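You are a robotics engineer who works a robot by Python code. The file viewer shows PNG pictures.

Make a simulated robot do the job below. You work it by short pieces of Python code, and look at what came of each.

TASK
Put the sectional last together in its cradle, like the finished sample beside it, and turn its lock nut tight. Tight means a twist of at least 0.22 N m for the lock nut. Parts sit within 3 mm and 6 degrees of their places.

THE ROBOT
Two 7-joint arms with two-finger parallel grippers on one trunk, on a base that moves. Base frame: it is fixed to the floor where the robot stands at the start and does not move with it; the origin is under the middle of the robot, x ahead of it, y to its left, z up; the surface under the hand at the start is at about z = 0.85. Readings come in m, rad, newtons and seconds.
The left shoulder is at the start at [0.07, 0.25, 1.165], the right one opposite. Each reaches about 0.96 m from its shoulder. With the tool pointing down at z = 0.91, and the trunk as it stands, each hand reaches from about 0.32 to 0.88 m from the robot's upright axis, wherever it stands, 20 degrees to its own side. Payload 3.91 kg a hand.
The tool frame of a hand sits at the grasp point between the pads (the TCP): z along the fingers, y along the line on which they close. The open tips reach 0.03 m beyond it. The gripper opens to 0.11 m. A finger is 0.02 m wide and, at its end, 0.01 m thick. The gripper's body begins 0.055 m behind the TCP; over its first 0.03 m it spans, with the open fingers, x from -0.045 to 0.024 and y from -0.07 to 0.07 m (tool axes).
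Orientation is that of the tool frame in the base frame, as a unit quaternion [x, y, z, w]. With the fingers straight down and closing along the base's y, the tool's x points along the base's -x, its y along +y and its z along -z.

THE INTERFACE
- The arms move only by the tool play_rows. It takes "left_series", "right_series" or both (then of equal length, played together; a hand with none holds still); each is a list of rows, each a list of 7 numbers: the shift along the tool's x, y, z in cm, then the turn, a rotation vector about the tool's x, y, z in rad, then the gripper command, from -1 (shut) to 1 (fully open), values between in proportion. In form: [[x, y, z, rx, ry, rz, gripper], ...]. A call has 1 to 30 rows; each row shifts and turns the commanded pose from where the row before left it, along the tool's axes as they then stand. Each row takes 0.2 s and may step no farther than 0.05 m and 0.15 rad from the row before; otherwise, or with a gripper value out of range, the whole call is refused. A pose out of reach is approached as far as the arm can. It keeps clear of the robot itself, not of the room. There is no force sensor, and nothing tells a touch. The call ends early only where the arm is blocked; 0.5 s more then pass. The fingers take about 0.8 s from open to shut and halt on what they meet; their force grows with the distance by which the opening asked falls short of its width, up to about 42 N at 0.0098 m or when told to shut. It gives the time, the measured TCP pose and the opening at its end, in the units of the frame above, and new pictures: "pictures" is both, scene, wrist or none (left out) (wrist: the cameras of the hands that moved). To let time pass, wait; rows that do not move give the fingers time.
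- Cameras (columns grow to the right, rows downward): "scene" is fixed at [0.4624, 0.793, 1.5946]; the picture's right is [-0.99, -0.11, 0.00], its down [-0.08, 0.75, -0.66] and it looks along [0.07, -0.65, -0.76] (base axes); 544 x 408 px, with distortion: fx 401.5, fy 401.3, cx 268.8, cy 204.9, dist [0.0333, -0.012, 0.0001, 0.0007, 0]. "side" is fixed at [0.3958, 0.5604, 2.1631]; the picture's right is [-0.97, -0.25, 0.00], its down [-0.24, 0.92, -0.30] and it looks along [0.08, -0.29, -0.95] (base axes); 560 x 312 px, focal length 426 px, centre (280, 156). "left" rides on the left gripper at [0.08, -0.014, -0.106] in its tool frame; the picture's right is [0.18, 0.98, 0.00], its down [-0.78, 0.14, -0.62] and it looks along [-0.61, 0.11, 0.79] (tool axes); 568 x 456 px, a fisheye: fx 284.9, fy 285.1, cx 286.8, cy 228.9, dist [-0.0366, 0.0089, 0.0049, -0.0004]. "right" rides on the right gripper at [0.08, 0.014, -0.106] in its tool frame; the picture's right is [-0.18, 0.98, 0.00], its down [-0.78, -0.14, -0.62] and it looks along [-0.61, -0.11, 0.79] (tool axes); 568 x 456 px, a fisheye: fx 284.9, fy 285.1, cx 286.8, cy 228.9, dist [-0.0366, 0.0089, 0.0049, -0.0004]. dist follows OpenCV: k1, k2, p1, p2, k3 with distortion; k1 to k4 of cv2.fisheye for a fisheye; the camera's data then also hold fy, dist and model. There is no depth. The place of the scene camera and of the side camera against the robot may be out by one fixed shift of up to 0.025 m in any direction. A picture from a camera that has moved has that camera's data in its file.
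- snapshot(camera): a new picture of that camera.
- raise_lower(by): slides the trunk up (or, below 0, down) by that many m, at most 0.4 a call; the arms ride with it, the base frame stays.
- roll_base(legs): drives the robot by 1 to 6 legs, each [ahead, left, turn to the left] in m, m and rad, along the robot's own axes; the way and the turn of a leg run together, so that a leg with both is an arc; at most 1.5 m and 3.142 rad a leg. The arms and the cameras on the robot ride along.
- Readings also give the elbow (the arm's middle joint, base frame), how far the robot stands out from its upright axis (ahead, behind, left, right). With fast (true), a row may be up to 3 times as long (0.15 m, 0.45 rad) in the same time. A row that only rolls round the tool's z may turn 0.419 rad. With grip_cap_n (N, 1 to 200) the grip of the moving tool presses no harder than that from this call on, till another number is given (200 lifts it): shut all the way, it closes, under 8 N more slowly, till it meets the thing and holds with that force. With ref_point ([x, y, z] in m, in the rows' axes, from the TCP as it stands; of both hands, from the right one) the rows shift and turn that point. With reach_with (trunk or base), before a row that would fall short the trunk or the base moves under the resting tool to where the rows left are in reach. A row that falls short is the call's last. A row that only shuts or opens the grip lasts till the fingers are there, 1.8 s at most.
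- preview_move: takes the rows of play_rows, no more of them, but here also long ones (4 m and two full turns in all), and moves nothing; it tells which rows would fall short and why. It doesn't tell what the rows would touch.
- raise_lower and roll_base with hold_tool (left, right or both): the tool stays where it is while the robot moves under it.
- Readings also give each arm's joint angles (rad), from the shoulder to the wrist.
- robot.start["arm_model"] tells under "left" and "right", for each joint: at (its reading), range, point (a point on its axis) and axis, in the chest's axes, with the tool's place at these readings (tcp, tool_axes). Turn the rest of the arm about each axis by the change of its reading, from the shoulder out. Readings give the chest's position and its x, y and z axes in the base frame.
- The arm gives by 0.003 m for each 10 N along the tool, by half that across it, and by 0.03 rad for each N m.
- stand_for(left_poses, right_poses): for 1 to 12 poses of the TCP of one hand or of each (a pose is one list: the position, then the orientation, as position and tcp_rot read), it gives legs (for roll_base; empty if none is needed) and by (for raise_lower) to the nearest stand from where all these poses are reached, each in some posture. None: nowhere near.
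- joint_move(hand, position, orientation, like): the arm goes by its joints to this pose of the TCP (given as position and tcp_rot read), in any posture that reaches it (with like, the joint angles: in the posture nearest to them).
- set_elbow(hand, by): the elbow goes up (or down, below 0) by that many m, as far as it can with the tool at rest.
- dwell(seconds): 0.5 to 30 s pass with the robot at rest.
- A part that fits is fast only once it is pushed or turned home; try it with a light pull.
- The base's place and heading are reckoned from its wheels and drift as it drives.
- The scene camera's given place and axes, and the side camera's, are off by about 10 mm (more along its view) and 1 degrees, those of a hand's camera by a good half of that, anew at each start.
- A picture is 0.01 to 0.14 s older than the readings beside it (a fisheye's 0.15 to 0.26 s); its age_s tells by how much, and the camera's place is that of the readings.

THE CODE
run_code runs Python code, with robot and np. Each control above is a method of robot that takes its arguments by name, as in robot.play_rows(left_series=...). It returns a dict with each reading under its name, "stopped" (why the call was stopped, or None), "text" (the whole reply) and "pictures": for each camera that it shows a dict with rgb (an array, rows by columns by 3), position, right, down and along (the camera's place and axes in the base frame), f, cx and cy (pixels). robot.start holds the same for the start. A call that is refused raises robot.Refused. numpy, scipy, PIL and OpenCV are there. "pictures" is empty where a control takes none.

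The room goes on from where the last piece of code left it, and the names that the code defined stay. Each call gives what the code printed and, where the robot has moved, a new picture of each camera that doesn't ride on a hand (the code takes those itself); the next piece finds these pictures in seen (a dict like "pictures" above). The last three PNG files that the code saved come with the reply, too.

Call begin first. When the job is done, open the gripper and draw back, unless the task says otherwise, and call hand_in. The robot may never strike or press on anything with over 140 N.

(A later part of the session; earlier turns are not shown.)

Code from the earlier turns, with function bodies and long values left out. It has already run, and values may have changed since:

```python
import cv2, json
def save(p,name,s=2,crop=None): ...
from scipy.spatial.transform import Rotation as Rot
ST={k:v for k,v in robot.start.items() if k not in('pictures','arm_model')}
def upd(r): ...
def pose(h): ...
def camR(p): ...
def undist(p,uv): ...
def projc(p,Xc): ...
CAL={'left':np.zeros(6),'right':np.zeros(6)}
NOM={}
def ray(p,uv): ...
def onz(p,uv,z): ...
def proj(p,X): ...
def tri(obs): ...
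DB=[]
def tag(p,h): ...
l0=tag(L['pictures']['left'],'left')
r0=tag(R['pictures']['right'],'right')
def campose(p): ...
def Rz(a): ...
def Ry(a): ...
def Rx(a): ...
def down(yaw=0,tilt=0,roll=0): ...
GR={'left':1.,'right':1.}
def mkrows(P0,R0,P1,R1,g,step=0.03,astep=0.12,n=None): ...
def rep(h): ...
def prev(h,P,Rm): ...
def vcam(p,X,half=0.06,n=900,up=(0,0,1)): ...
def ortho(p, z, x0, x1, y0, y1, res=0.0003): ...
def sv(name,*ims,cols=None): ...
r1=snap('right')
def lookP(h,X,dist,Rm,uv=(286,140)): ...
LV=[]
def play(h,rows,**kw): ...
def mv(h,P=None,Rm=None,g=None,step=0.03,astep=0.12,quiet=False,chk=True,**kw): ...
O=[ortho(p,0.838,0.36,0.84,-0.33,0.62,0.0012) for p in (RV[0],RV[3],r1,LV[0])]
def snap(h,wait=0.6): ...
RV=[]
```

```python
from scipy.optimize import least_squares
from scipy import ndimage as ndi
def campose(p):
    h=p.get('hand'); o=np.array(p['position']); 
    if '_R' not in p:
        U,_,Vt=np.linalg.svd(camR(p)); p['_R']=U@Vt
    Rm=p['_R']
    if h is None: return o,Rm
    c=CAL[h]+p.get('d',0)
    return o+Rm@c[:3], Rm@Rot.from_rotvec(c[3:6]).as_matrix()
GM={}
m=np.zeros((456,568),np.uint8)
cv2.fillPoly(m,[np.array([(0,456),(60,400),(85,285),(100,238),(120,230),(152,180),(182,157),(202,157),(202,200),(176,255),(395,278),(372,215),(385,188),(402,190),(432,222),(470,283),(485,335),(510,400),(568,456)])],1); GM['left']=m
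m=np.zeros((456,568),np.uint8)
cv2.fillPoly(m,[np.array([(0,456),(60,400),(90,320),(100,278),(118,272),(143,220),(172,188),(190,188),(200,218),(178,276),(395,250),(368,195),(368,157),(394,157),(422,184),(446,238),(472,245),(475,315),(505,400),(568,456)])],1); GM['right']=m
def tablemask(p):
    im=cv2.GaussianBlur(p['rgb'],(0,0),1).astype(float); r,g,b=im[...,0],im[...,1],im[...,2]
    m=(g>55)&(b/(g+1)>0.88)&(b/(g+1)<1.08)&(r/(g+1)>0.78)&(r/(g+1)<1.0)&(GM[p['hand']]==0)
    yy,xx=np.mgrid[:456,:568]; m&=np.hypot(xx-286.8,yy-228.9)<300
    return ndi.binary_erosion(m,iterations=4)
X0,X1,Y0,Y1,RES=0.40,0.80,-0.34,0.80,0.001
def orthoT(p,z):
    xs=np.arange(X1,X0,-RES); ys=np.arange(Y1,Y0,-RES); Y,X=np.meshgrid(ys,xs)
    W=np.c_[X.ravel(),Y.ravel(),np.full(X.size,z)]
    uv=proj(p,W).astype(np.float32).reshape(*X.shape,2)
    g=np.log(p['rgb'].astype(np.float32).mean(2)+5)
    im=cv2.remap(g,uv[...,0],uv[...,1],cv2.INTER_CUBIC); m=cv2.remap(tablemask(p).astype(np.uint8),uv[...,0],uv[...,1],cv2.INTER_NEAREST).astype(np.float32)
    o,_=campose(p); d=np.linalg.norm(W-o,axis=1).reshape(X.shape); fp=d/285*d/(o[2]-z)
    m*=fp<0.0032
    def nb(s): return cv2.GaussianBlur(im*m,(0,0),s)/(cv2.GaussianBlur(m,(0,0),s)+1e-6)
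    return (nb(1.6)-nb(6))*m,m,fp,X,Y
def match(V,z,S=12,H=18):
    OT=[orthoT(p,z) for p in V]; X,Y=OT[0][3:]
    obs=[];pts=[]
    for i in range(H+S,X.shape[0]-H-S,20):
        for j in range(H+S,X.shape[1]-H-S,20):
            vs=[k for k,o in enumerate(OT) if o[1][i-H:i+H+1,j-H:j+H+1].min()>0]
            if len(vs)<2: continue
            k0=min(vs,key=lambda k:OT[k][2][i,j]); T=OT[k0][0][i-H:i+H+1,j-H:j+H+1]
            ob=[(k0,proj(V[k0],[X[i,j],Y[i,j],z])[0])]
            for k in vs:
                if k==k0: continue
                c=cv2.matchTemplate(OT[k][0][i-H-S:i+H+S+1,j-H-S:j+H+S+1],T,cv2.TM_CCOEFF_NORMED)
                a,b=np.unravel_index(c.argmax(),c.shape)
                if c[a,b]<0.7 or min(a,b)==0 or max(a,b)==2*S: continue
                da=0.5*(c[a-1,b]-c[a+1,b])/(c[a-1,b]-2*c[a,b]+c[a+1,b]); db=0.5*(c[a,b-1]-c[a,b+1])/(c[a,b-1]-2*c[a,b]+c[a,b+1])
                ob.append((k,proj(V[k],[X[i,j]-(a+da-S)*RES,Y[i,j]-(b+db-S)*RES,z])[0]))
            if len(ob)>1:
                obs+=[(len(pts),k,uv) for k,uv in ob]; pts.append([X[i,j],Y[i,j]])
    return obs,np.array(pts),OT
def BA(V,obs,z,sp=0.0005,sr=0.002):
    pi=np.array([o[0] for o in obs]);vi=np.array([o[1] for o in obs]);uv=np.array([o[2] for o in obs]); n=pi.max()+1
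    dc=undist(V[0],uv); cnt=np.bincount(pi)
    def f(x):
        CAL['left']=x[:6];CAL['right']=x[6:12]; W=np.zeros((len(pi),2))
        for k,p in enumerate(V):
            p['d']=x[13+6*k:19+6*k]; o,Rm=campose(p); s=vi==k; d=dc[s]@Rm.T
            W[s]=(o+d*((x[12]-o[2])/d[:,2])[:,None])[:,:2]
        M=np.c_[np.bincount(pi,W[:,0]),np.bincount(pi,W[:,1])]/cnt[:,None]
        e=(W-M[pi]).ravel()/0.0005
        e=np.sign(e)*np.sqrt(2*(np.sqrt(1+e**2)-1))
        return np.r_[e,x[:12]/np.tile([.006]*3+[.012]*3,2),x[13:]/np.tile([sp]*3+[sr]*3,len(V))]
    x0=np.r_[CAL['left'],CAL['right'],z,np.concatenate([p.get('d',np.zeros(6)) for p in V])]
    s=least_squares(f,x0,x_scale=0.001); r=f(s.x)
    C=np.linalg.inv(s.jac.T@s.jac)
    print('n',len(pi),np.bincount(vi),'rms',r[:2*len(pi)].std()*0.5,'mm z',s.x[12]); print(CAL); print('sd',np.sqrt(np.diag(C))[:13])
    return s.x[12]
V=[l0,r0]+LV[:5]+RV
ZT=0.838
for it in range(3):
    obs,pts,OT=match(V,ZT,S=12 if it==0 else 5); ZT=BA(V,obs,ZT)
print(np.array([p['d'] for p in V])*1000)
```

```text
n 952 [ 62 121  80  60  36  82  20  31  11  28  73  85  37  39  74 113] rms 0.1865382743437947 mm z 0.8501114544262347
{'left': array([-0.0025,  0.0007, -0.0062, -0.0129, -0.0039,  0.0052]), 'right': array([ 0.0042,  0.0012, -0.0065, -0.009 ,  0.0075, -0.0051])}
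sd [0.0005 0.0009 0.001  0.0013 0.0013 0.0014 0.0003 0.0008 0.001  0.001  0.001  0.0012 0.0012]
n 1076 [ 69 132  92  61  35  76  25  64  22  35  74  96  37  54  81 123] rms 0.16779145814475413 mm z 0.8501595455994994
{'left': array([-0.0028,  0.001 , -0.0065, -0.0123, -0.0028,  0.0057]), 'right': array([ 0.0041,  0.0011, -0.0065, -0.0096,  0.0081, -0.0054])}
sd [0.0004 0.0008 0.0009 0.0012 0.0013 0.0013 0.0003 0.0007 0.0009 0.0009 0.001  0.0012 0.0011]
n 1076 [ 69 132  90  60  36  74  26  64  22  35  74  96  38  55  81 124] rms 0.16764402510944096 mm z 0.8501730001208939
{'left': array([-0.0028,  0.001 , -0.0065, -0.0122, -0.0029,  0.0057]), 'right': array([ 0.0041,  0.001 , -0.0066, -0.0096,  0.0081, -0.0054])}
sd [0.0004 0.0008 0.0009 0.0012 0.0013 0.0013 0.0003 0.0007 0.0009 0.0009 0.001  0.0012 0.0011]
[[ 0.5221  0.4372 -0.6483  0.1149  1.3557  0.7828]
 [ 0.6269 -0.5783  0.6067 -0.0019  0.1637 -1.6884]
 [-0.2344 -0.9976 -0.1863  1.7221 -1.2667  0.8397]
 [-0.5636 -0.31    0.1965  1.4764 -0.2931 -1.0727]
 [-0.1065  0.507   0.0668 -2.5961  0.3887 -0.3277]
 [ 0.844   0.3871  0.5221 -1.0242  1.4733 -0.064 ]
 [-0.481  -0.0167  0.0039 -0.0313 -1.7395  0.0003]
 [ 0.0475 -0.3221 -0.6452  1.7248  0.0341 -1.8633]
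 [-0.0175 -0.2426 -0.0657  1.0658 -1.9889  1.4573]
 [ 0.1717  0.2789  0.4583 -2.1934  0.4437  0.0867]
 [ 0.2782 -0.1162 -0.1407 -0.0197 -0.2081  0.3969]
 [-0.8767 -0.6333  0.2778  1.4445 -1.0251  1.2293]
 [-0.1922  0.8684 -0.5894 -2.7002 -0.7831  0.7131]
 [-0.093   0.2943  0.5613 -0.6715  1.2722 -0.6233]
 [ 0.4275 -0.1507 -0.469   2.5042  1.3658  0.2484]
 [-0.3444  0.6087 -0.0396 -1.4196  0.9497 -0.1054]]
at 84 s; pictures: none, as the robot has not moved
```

```python
def visible(p,X,mg=6):
    uv=proj(p,X)
    if not((uv[:,0]>mg)&(uv[:,0]<568-mg)&(uv[:,1]>mg)&(uv[:,1]<456-mg)&(np.hypot(uv[:,0]-286.8,uv[:,1]-228.9)<300)).all(): return False
    return not GM[p['hand']][uv[:,1].astype(int),uv[:,0].astype(int)].any()
def sweep(ps,x,y,hw,zs):
    out=[]
    for z in zs:
        I=[ortho(p,z,x-hw,x+hw,y-hw,y+hw,0.0005).astype(float) for p in ps]
        I=[(i-i.mean((0,1))).ravel() for i in I]; I=np.array([i/np.linalg.norm(i) for i in I]); C=I@I.T
        out.append((C.sum()-len(I))/(len(I)*(len(I)-1)))
    k=int(np.argmax(out)); return round(zs[k],4),round(out[k],3)
def grid(im,x1,y1,res,step=0.01):
    im=im.copy(); H,W=im.shape[:2]; ov=im.copy()
    for x in np.arange(np.floor(x1/step)*step,x1-H*res,-step):
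        i=int(round((x1-x)/res)); cv2.line(ov,(0,i),(W,i),(255,0,0),1); cv2.putText(im,'%.0f'%(x*1000),(0,i-2),0,0.4,(255,255,0),1)
    for y in np.arange(np.floor(y1/step)*step,y1-W*res,-step):
        j=int(round((y1-y)/res)); cv2.line(ov,(j,0),(j,H),(255,0,0),1); cv2.putText(im,'%.0f'%(y*1000),(j+2,10),0,0.4,(255,255,0),1)
    return cv2.addWeighted(im,0.8,ov,0.2,0)
def og(p,z,x,y,hx,hy=None,res=0.0002,step=0.01):
    hy=hy or hx
    return grid(ortho(p,z,x-hx,x+hx,y-hy,y+hy,res),x+hx,y+hy,res,step)
for nm,x,y,z in (('cornerA',0.452,0.105,0.86),('cornerB',0.595,0.10,0.86),('cornerC',0.467,0.455,0.86),('riser',0.535,0.385,0.87),('key1',0.5,-0.118,0.89),('key2',0.5,-0.015,0.89),('nut',0.635,-0.16,0.862)):
    ps=[p for p in V if visible(p,np.array([[x+a,y+b,z] for a in(-.02,.02) for b in(-.02,.02)])) and np.linalg.norm(campose(p)[0]-[x,y,z])<0.42]
    print(nm,[p['id'] for p in ps],sweep(ps,x,y,0.018,np.arange(0.845,0.92,0.0005)))
sv('o.png',og(RV[6],0.862,0.53,0.28,0.09,0.19,0.00025),og(LV[0],0.862,0.53,0.28,0.09,0.19,0.00025),cols=1)
```

```text
cornerA [1, 8, 10, 25, 26, 29, 30, 32] (np.float64(0.8615), np.float64(0.827))
cornerB [7, 10, 25, 26, 28, 29, 31, 32] (np.float64(0.862), np.float64(0.772))
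cornerC [0, 7, 11, 30, 31] (np.float64(0.8625), np.float64(0.706))
riser [0, 7, 8, 9, 10, 11, 30] (np.float64(0.8885), np.float64(0.758))
key1 [1, 24, 25, 26, 27, 30, 32] (np.float64(0.88), np.float64(0.43))
key2 [1, 25, 26, 27, 30, 32] (np.float64(0.893), np.float64(0.388))
nut [25, 28] (np.float64(0.867), np.float64(0.598))
at 84 s; pictures: o.png
```

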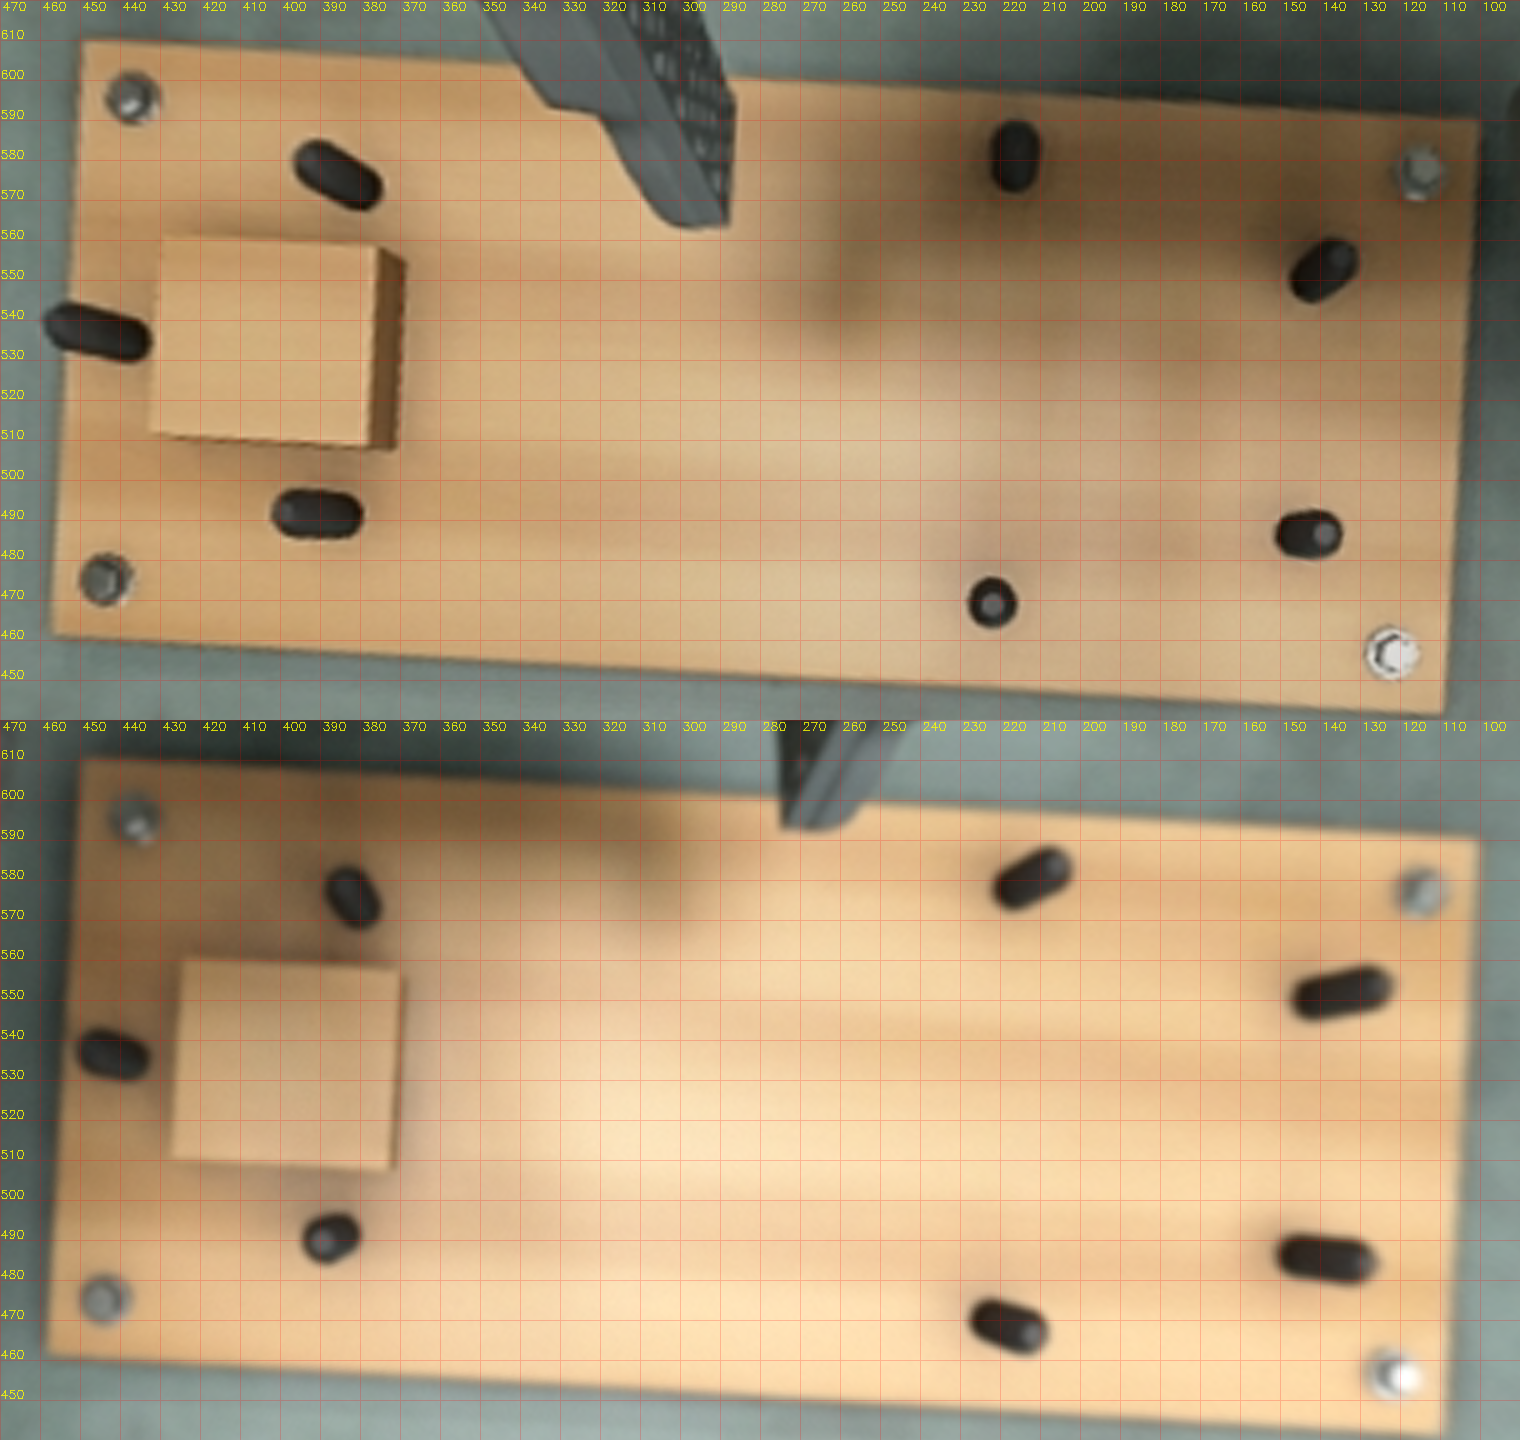

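```python
VC=[vcam(p,[0.5,-0.065,0.90],0.08,800,up=(1,0,0.5)) for p in (RV[1],RV[2],RV[3],RV[8])]
sv('v.png',*VC,cols=2)
sv('o.png',og(RV[2],0.88,0.50,-0.125,0.065,0.16,0.0002),og(RV[8],0.88,0.50,-0.125,0.065,0.16,0.0002),cols=1)
```

```text
at 84 s; pictures: v.png, o.png
```

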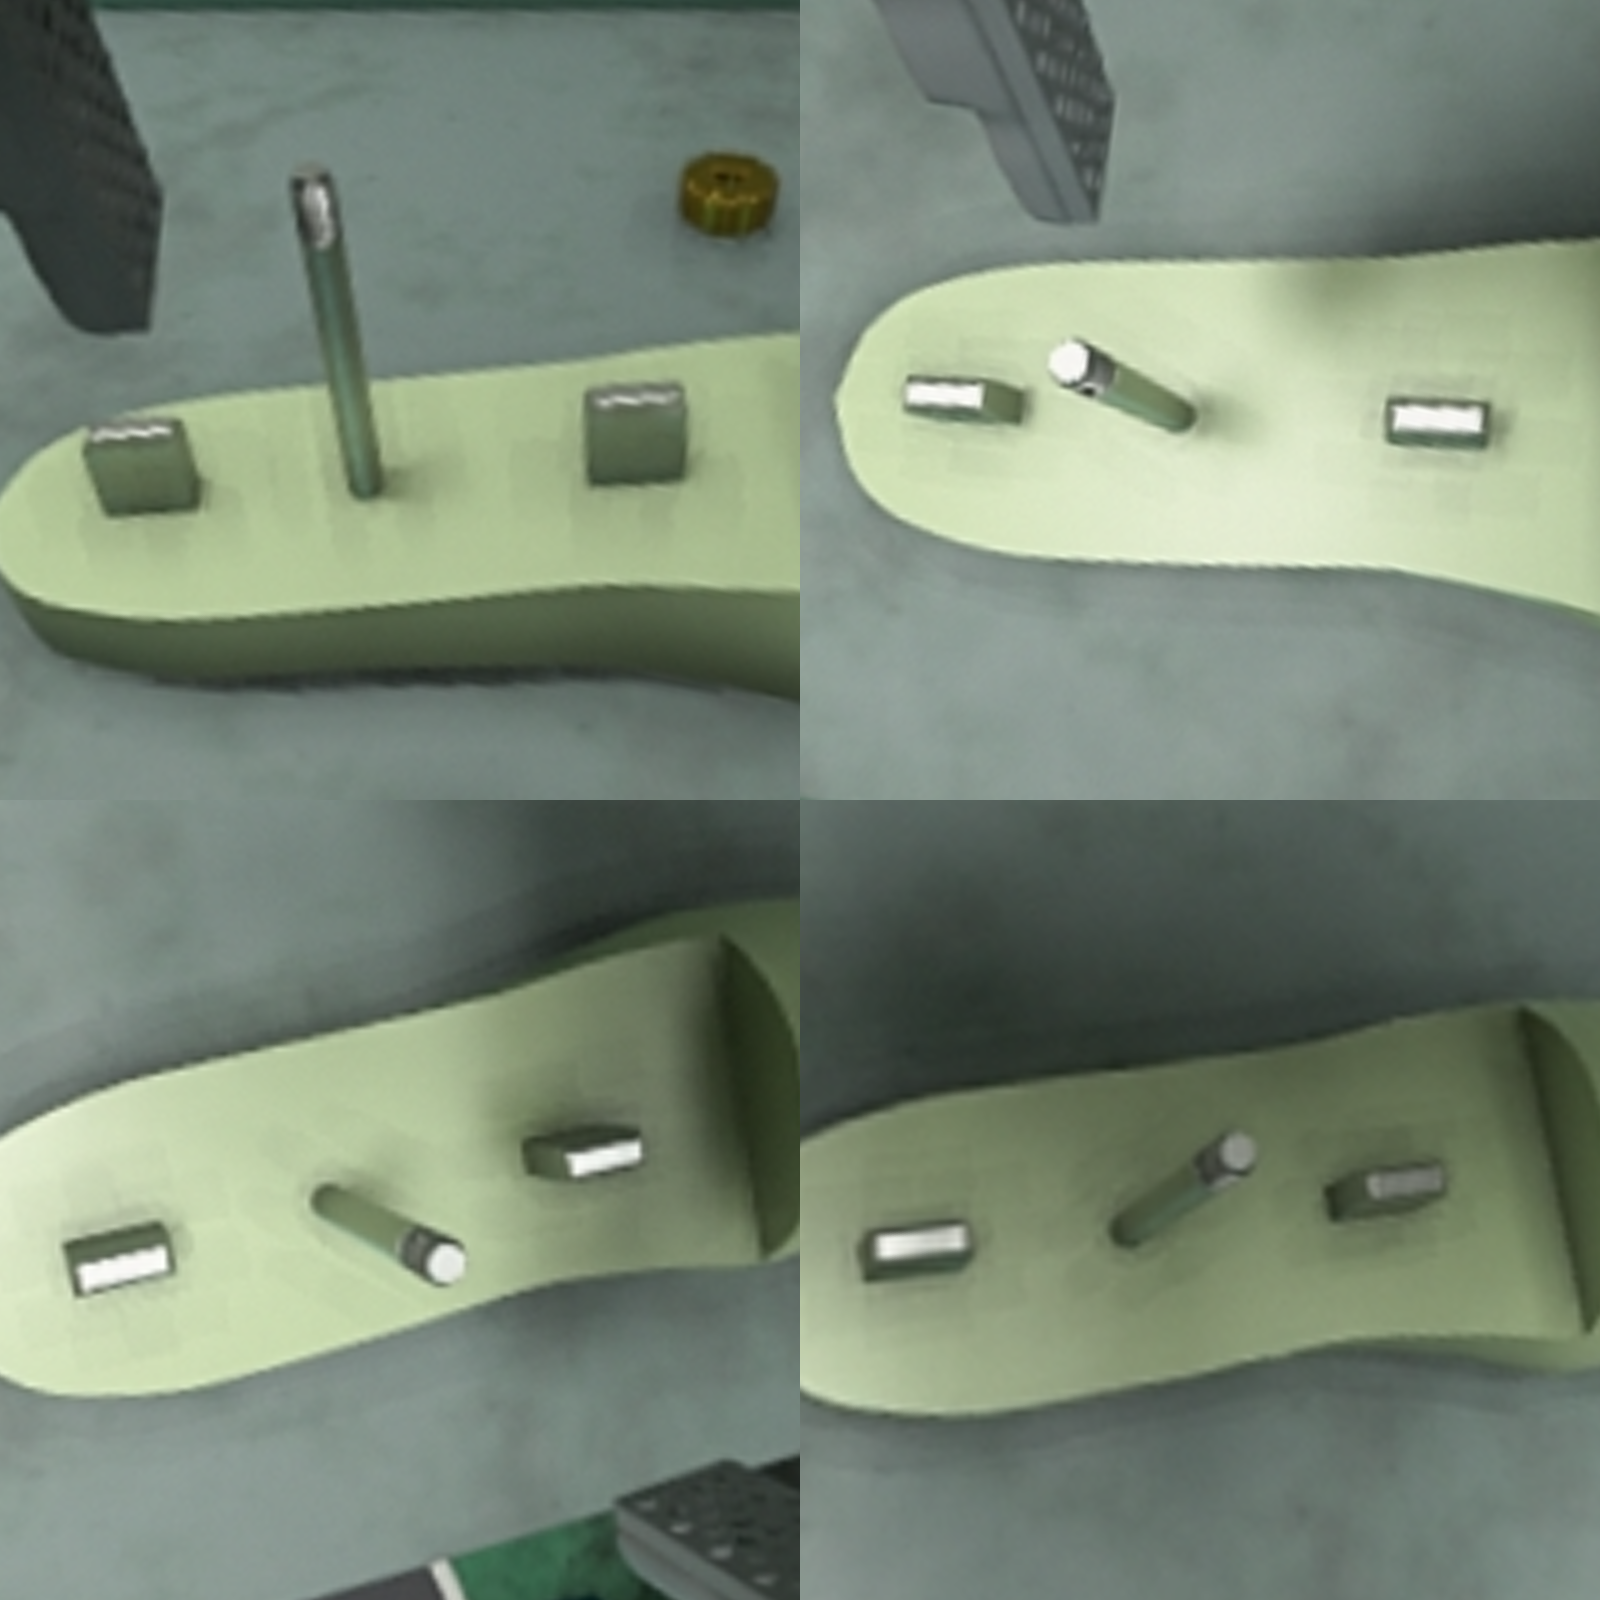

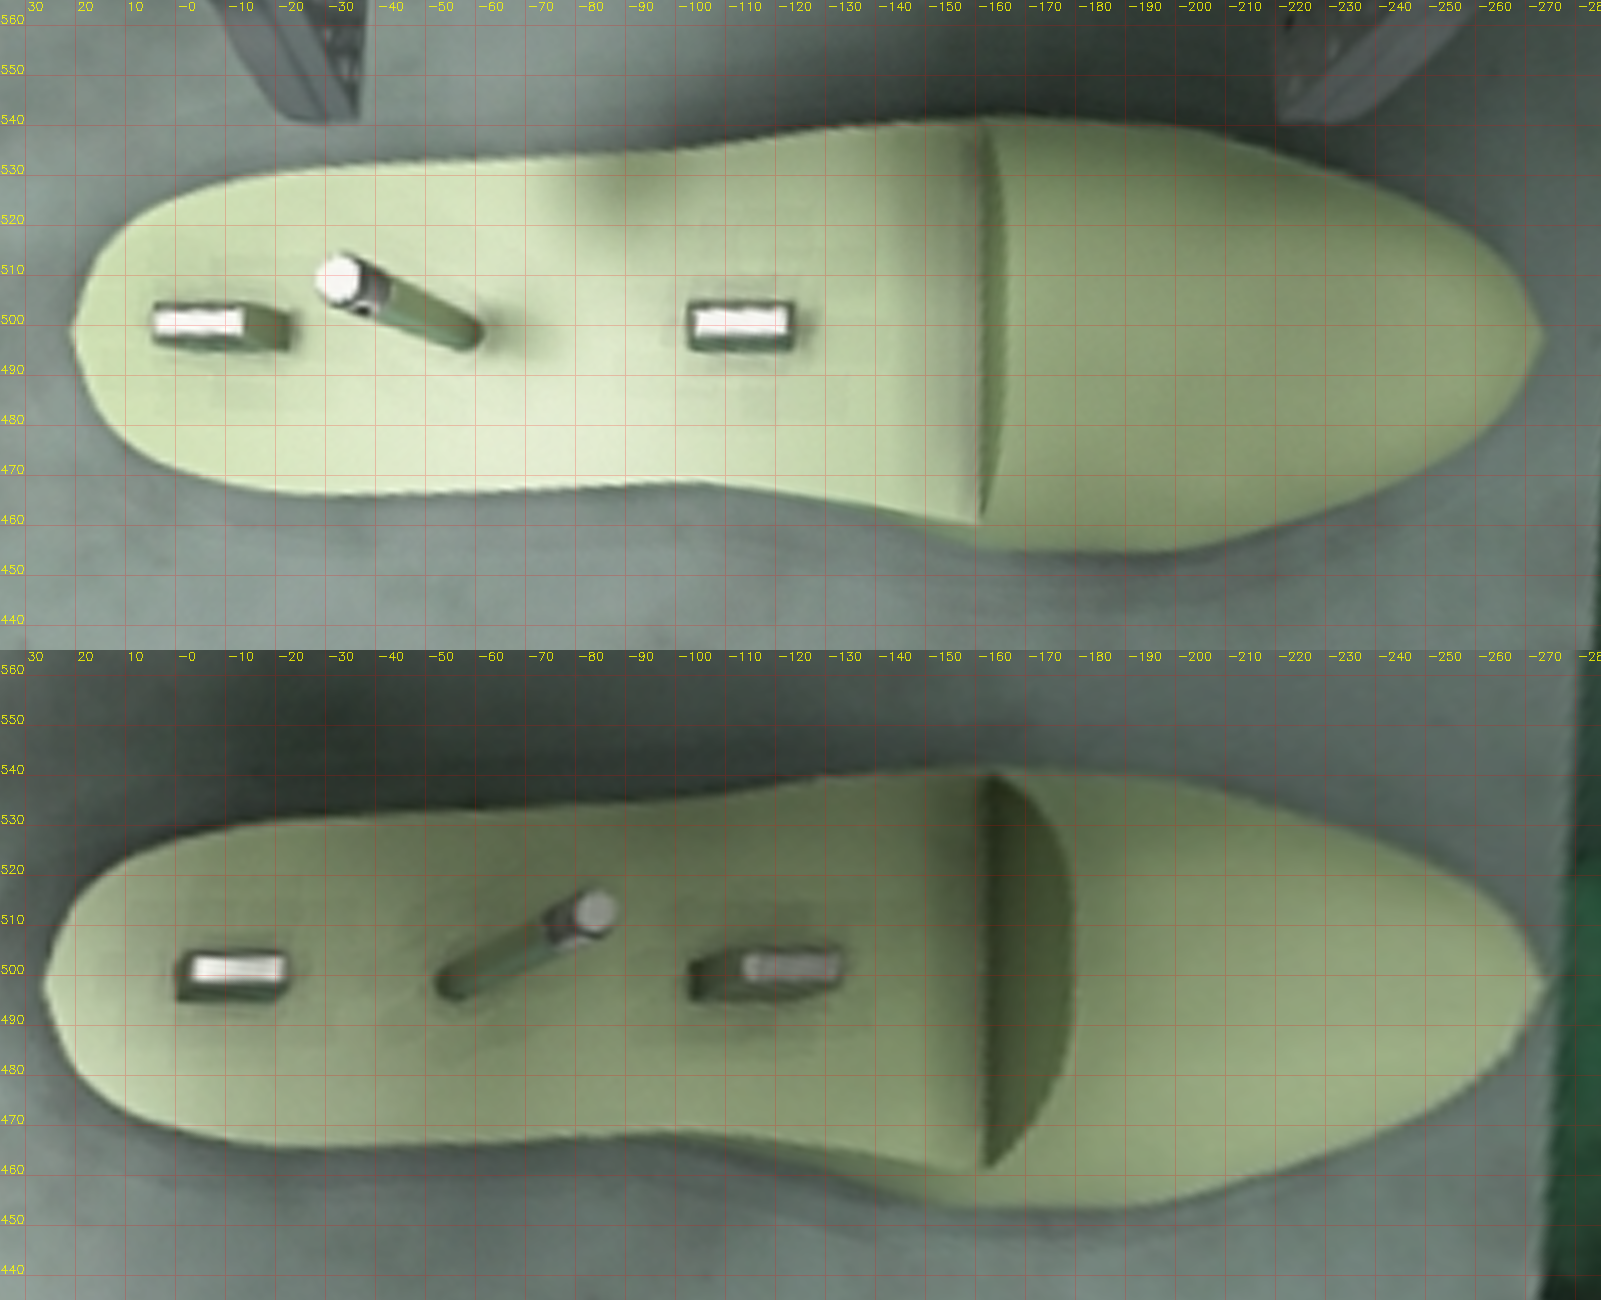

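```python
def tv(VC,n,cols,*uvs):
    obs=[]
    for uv in uvs:
        k=int(uv[1]//n)*cols+int(uv[0]//n); obs.append((VC[k],np.array([uv[0]%n,uv[1]%n],float)))
    X,e=tri(obs); return X,np.abs(e).max()
F={}
F['studtop']=tv(VC,800,2,(311,170),(1070,362),(446,1263),(1238,1151))
F['studbase']=tv(VC,800,2,(366,487),(1179,415),(326,1200),(1128,1231))
F['keyH']=tv(VC,800,2,(132,432),(944,395),(123,1269),(920,1242))
F['keyF']=tv(VC,800,2,(637,397),(1438,418),(603,1156),(1405,1182))
F['cornerFar']=tv(VC,800,2,(722,936),(1522,1007))
F['cornerNear']=tv(VC,800,2,(765,1258),(1588,1333))
def op(p,z,x1,y1,res,c,r): return (p,proj(p,[x1-r*res,y1-c*res,z])[0])
F['heeltip']=tri([op(RV[2],0.88,0.565,0.035,0.0002,70,332),op(RV[8],0.88,0.565,0.035,0.0002,43,986-650)])
F['toetip']=tri([op(RV[2],0.88,0.565,0.035,0.0002,1545,337),op(RV[8],0.88,0.565,0.035,0.0002,1545,987-650)])
F['cF']=tri([op(RV[2],0.88,0.565,0.035,0.0002,982,122),op(RV[8],0.88,0.565,0.035,0.0002,985,771-650)])
F['steptop']=tri([op(RV[2],0.88,0.565,0.035,0.0002,1006,300),op(RV[8],0.88,0.565,0.035,0.0002,1075,950-650)])
for k,v in F.items(): print(k,v)
print('keybase',onz(VC[0],[(110,515),(200,508),(590,484),(686,481)],0.875))
sv('v.png',vcam(RV[1],[0.5,-0.125,0.88],0.16,1500)['rgb'][400:1100])
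```

```text
studtop (array([ 0.4989, -0.0515,  0.9539]), np.float64(1.2))
studbase (array([ 0.4991, -0.0572,  0.8761]), np.float64(1.5))
keyH (array([ 0.499 , -0.0097,  0.8933]), np.float64(1.5))
keyF (array([ 0.4985, -0.1118,  0.9007]), np.float64(1.4))
cornerFar (array([ 0.5386, -0.1599,  0.8852]), np.float64(0.4))
cornerNear (array([ 0.4614, -0.1588,  0.8863]), np.float64(1.5))
heeltip (array([0.4994, 0.0255, 0.8702]), [array([-0. , -0.2]), array([0. , 0.2])])
toetip (array([ 0.4976, -0.274 ,  0.88  ]), [array([-0.,  0.]), array([ 0., -0.])])
cF (array([ 0.5403, -0.1611,  0.8813]), [array([0. , 0.1]), array([-0. , -0.1])])
steptop (array([ 0.5008, -0.1582,  0.909 ]), [array([-0.2, -0.7]), array([0.1, 0.5])])
keybase [[ 0.4931 -0.0033  0.875 ]
 [ 0.4948 -0.0221  0.875 ]
 [ 0.5005 -0.1044  0.875 ]
 [ 0.501  -0.1247  0.875 ]]
at 84 s; pictures: v.png
```

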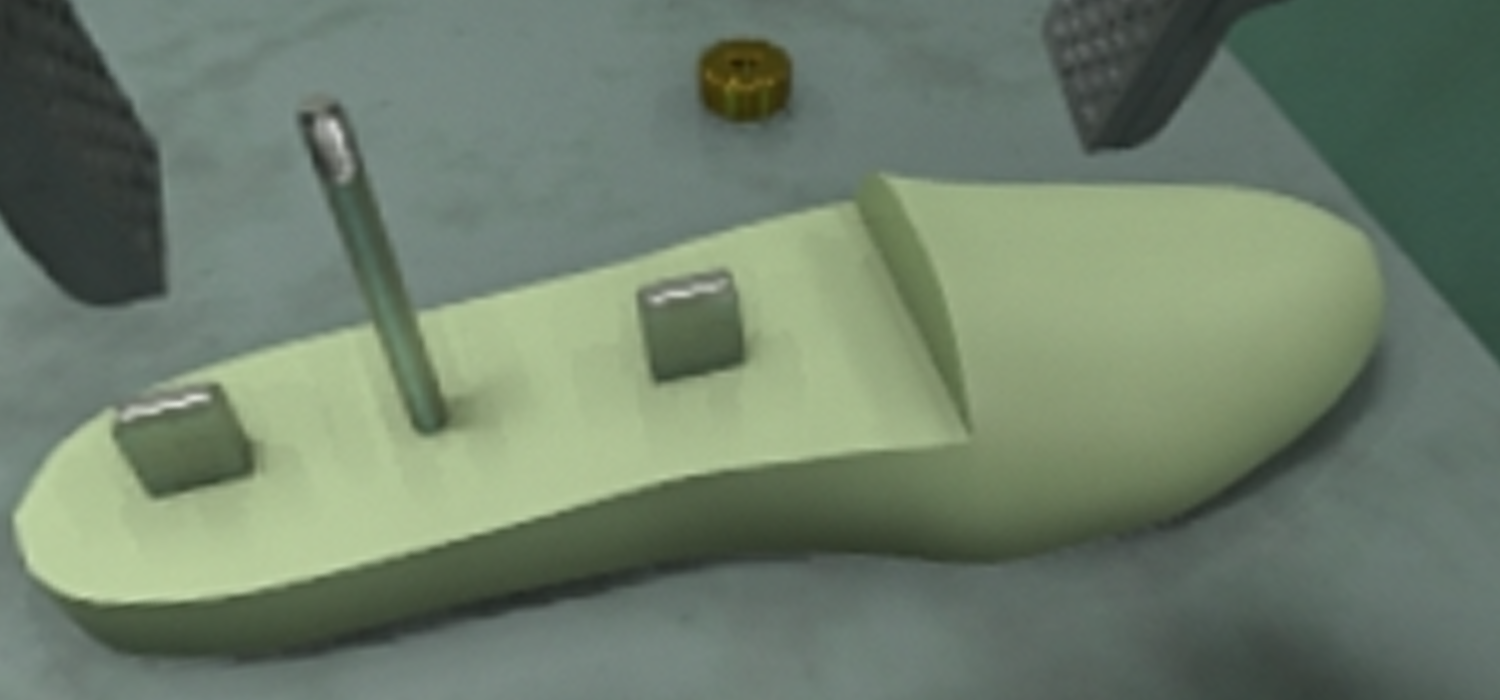

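```python
def greenness(p):
    im=p['rgb'].astype(np.float32)+3
    return (im[...,1]-im[...,2])/im[...,1]
def hull(ps,W,thr=0.13):
    ok=np.ones(len(W),bool); cnt=np.zeros(len(W))
    for p in ps:
        uv=proj(p,W); g=greenness(p); vis=(uv[:,0]>2)&(uv[:,0]<565)&(uv[:,1]>2)&(uv[:,1]<453)&(np.hypot(uv[:,0]-286.8,uv[:,1]-228.9)<300)
        c=[uv[:,1],uv[:,0]]
        vis&=ndi.map_coordinates(GM[p['hand']],c,order=0)==0
        gv=ndi.map_coordinates(g,c,order=1)
        ok&=~(vis&(gv<thr)); cnt+=vis
    return ok&(cnt>=2)
a=np.radians(4.17); yawS=np.degrees(np.arctan2(0.0018,0.2995))
RS=Rz(-yawS)@Rx(-4.17); OS=np.array([0.4989,-0.0572,0.8761])   # sole frame: x lateral, y to heel, z up
xs=np.arange(0.06,-0.06,-0.001); ys=np.arange(0.095,-0.235,-0.001); zs=np.arange(-0.040,0.0,0.001)
G=np.stack(np.meshgrid(xs,ys,zs,indexing='ij'),-1); W=G.reshape(-1,3)@RS.T+OS
g=greenness(RV[2]); print(g[120,300],g[30,300],g[150,180],g[200,300])
# fill metal parts in the masks by closing holes
_gn=greenness
def greenness(p):
    g=_gn(p); m=ndi.binary_fill_holes(g>0.13); er=ndi.binary_erosion(m,iterations=2); g=g.copy(); g[er]=np.maximum(g[er],0.25); return g
Hh=(hull([r0]+RV,W)&(W[:,2]>0.850)).reshape(G.shape[:3])
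pins=np.array([[0.5353,0.438],[0.5733,0.380],[0.4913,0.385],[0.578,0.2163],[0.4695,0.222],[0.5505,0.1418],[0.4863,0.1453]])
YC=-3.36; pl=(pins-pins[0])@Rz(YC)[:2,:2]; print(pl*1000)
top=np.where(Hh.any(2),255-(Hh.argmax(2))*4,0).astype(np.uint8); im=cv2.cvtColor(cv2.resize(top,None,fx=4,fy=4,interpolation=0),cv2.COLOR_GRAY2RGB)
for q in pl: cv2.circle(im,(int((0.095-(q[1]+0.090))*4000)+2,int((0.06-q[0])*4000)+2),24,(255,0,0),1)
side=cv2.cvtColor(cv2.resize((Hh.any(0).T[::-1]*200).astype(np.uint8),None,fx=4,fy=4,interpolation=0),cv2.COLOR_GRAY2RGB)
sv('v.png',im,side,cols=1)
```

```text
0.14410481 0.05263158 0.24675325 0.0546875
[[   0.        0.    ]
 [  41.334   -55.6731]
 [ -40.8181  -55.4877]
 [  55.6203 -218.8163]
 [ -53.0272 -219.4852]
 [  32.534  -294.8   ]
 [ -31.7608 -295.0687]]
at 84 s; pictures: v.png
```

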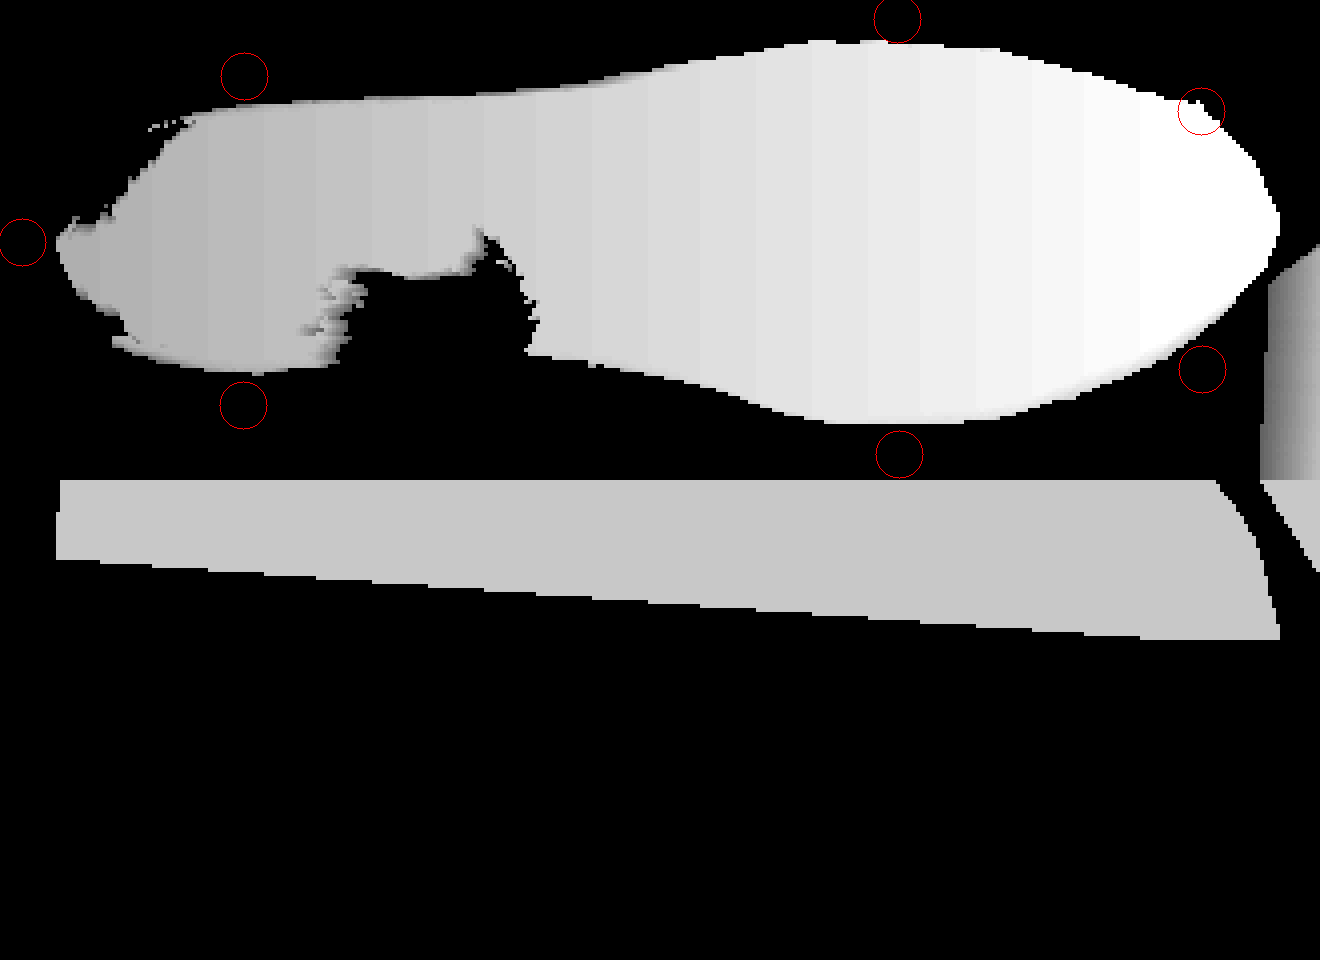

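```python
NOM['left']=(np.array([0.08,-0.014,-0.106]),NOM['left'][1]); NOM['right']=(np.array([0.08,0.014,-0.106]),NOM['right'][1])
for h in('left','right'):
    T=[];Q=[]
    for p in DB:
        if p['hand']==h and (p.get('still') or h=='left'):
            campose(p); T.append(p['R'].T@(p['position']-p['P'])); Q.append(p['R'].T@p['_R'])
    print(h,np.median(T,0),np.std(T,0)); Rm=Rot.from_matrix(Q).mean().as_matrix(); print(Rm)
    NOM[h]=(np.median(T,0),Rm)
def toolcam(p):
    h=p['hand']; t0,R0=NOM[h]; c=CAL[h]
    q={k:p[k] for k in('rgb','f','fy','cx','cy','dist','model')}
    Rm=R0@Rot.from_rotvec(c[3:]).as_matrix(); q.update(position=t0+R0@c[:3],right=Rm[:,0],down=Rm[:,1],along=Rm[:,2]); return q
def plane_view(p,O,ex,ey,hx,hy,res=0.0002,step=0.01,lab=True):
    # picture right = ex, picture up = ey; labels in mm from O
    a=np.arange(-hx,hx,res); b=np.arange(hy,-hy,-res); A,B=np.meshgrid(a,b)
    W=np.array(O)+A.reshape(-1,1)*np.array(ex)+B.reshape(-1,1)*np.array(ey)
    uv=proj(p,W).astype(np.float32).reshape(*A.shape,2); im=cv2.remap(p['rgb'],uv[...,0],uv[...,1],cv2.INTER_CUBIC)
    if not lab: return im
    ov=im.copy(); H,Wd=im.shape[:2]
    for k in range(-int(hx/step),int(hx/step)+1):
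        j=int(round((k*step+hx)/res)); cv2.line(ov,(j,0),(j,H),(255,0,0) if k else (0,0,255),1); cv2.putText(im,'%.0f'%(k*step*1000),(j+2,10),0,0.4,(255,255,0),1)
    for k in range(-int(hy/step),int(hy/step)+1):
        i=int(round((hy-k*step)/res)); cv2.line(ov,(0,i),(Wd,i),(255,0,0) if k else (0,0,255),1); cv2.putText(im,'%.0f'%(k*step*1000),(0,i-2),0,0.4,(255,255,0),1)
    return cv2.addWeighted(im,0.72,ov,0.28,0)
ims=[]
for p in (RV[2],LV[0]):
    q=toolcam(p); print(q['position'])
    for s in(1,-1): ims.append(plane_view(q,[0,s*0.055,0],[1,0,0],[0,0,-1],0.03,0.05,0.00015))
sv('v.png',*ims)
```

```text
left [ 0.0793 -0.0138 -0.1055] [0.0011 0.0009 0.0009]
[[ 0.1793 -0.775  -0.606 ]
 [ 0.9838  0.1414  0.1103]
 [ 0.0002 -0.616   0.7878]]
right [ 0.0804  0.0142 -0.1069] [0.0011 0.0008 0.0012]
[[-0.1784 -0.7754 -0.6057]
 [ 0.984  -0.1404 -0.11  ]
 [ 0.0002 -0.6156  0.7881]]
[ 0.0828  0.0188 -0.1127]
[ 0.082  -0.0171 -0.1113]
at 84 s; pictures: v.png
```

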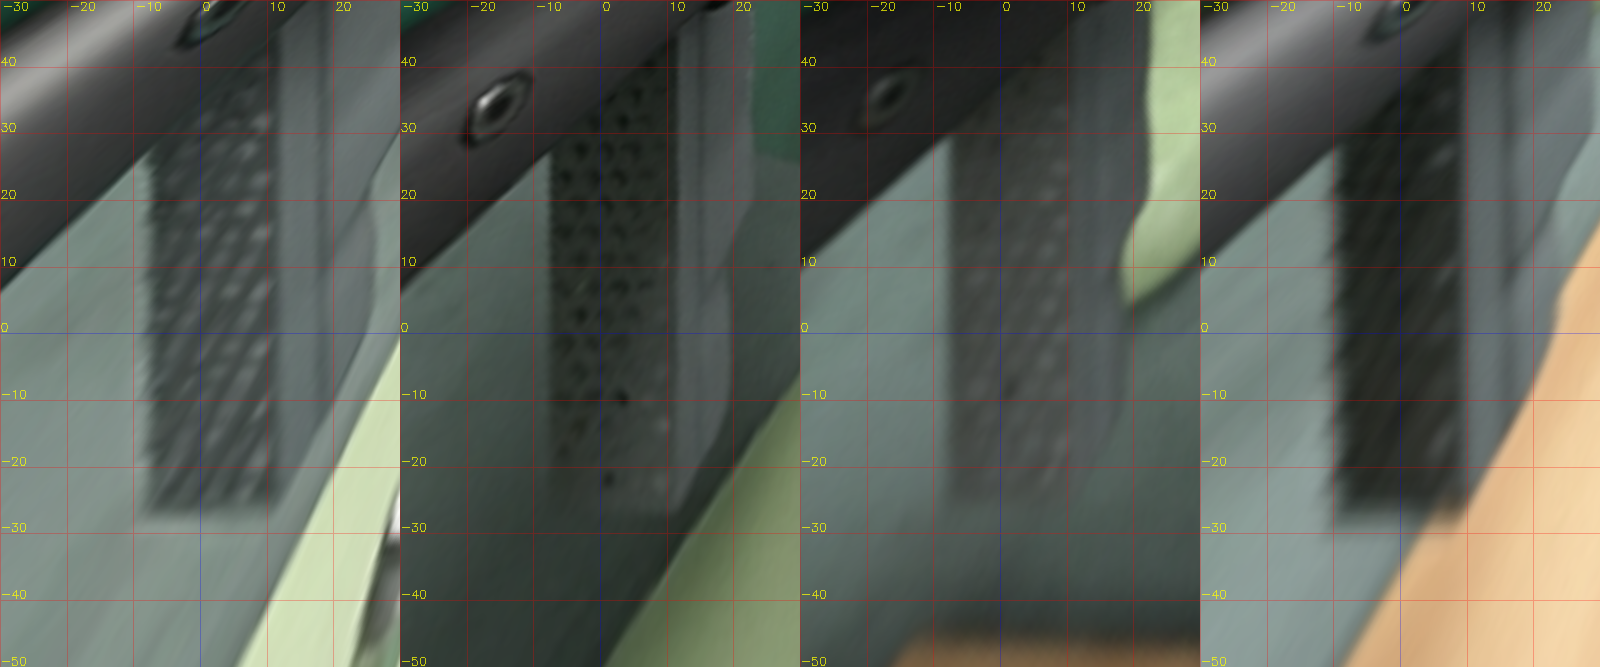

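```python
NOM['left']=(np.array([0.08,-0.014,-0.106]),NOM['left'][1]); NOM['right']=(np.array([0.08,0.014,-0.106]),NOM['right'][1])
def tcp_from(p,ba=True):
    h=p['hand']; t0,R0=NOM[h]; c=CAL[h]
    d=p.get('d'); 
    if not ba and d is not None: p['d']=np.zeros(6)
    o,Rc=campose(p)
    if d is not None: p['d']=d
    Rt=Rc@(R0@Rot.from_rotvec(c[3:]).as_matrix()).T
    return o-Rt@(t0+R0@c[:3]),Rt
errs=[(0.6,-0.5,-0.2),(3.4,1.9,2.3),(0.7,1.3,0.3),(0.5,-0.7,-2.1),(1.3,-0.3,-2.7),(-1.3,-1.3,0.6),(0.3,-0.1,-1.7),(-0.9,-1.5,0.3),(0.2,-1.2,1.0)]
for p,e in zip(RV,errs):
    C=p['P']-np.array(e)/1000
    print(np.round(e,1),np.round((tcp_from(p,False)[0]-C)*1000,1),np.round((tcp_from(p)[0]-C)*1000,1))
errs=[(-3.5,-1.3,2.3),(-0.6,-0.9,2.),(0.3,-0.1,-0.8),(-0.2,0,-0.2),(0.7,-1.5,1.7)]
for p,e in zip(LV,errs):
    C=p['P']-np.array(e)/1000
    print(np.round(e,1),np.round((tcp_from(p,False)[0]-C)*1000,1),np.round((tcp_from(p)[0]-C)*1000,1))
```

```text
[ 0.6 -0.5 -0.2] [0.2 0.2 0. ] [-0.4 -0.4  0.2]
[3.4 1.9 2.3] [2.1 1.5 2.7] [1.8 1.3 2.4]
[0.7 1.3 0.3] [0.  0.3 1.3] [0.8 0.4 1.1]
[ 0.5 -0.7 -2.1] [-0.1 -1.7 -0.5] [ 0.2 -1.6 -0.5]
[ 1.3 -0.3 -2.7] [ 0.7 -1.8 -0.4] [ 0.5 -0.7 -1.1]
[-1.3 -1.3  0.6] [-0.5  0.5 -0.6] [-0.4 -0.2  0.6]
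[ 0.3 -0.1 -1.7] [-0.4  0.1  0.5] [0.2 0.  0.2]
[-0.9 -1.5  0.3] [ 0.8 -0.7  2.2] [-0.2 -0.6  2.3]
[ 0.2 -1.2  1. ] [-0.3 -0.4  0.3] [ 0.3 -0.7  0.8]
[-3.5 -1.3  2.3] [-0.8 -0.5  0.6] [-1.9 -1.1  0.1]
[-0.6 -0.9  2. ] [ 0.6 -0.5  1.5] [-0.1 -0.8  1.1]
[ 0.3 -0.1 -0.8] [ 1.2  2.2 -0.9] [ 1.3  1.5 -0.4]
[-0.2  0.  -0.2] [-0.9 -0.7 -0.2] [ 0.1  0.  -0.2]
[ 0.7 -1.5  1.7] [ 1.  -0.9  0.5] [ 1.6 -1.4  0.4]
at 84 s; pictures: none, as the robot has not moved
```

```python
def gcmd(w): return float(np.clip(2*w/0.11-1,-1,1))
def grip(h,w,n=1,**kw):
    GR[h]=gcmd(w); r=play(h,[[0,0,0,0,0,0,GR[h]]]*n,**kw); print('opening',ST[h+'_opening']); return r
Rg=RS@down(-90); Pg=OS+RS@[0,-0.0562,0.030]
mv('right',Pg+RS@[0,0,0.10],Rg,g=gcmd(0.035))
mv('right',Pg+RS@[0,0,0.025],step=0.015)
p=snap('right'); rep('right')
save(p,'r.png')
q=toolcam(p)
kz=0.030+0.025-0.0206
sv('v.png',plane_view(q,[0,0,kz],[0,1,0],[1,0,0],0.04,0.04,0.0001))
```

```text
right t=87.7 P [ 0.4969 -0.1059  1.0123] err mm [-1.7 -2.1  2.5] rot err deg [0.12 0.48 0.08] open 0.0354 J [1.342, 0.576, -1.642, 1.937, -1.831, 1.525, -0.185]
right t=89.1 P [ 0.4966 -0.1095  0.9349] err mm [-2.  -0.2 -0.1] rot err deg [0.12 0.48 0.08] open 0.0354 J [1.234, 0.56, -1.707, 1.854, -1.951, 1.424, -0.213]
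right t=89.7 P [ 0.4963 -0.1095  0.9349] err mm [-2.3 -0.2 -0.1] rot err deg [0.2  0.4  0.25] open 0.0354 J [1.234, 0.56, -1.707, 1.854, -1.951, 1.424, -0.213]
at 90 s; pictures: scene, side, r.png, v.png
```

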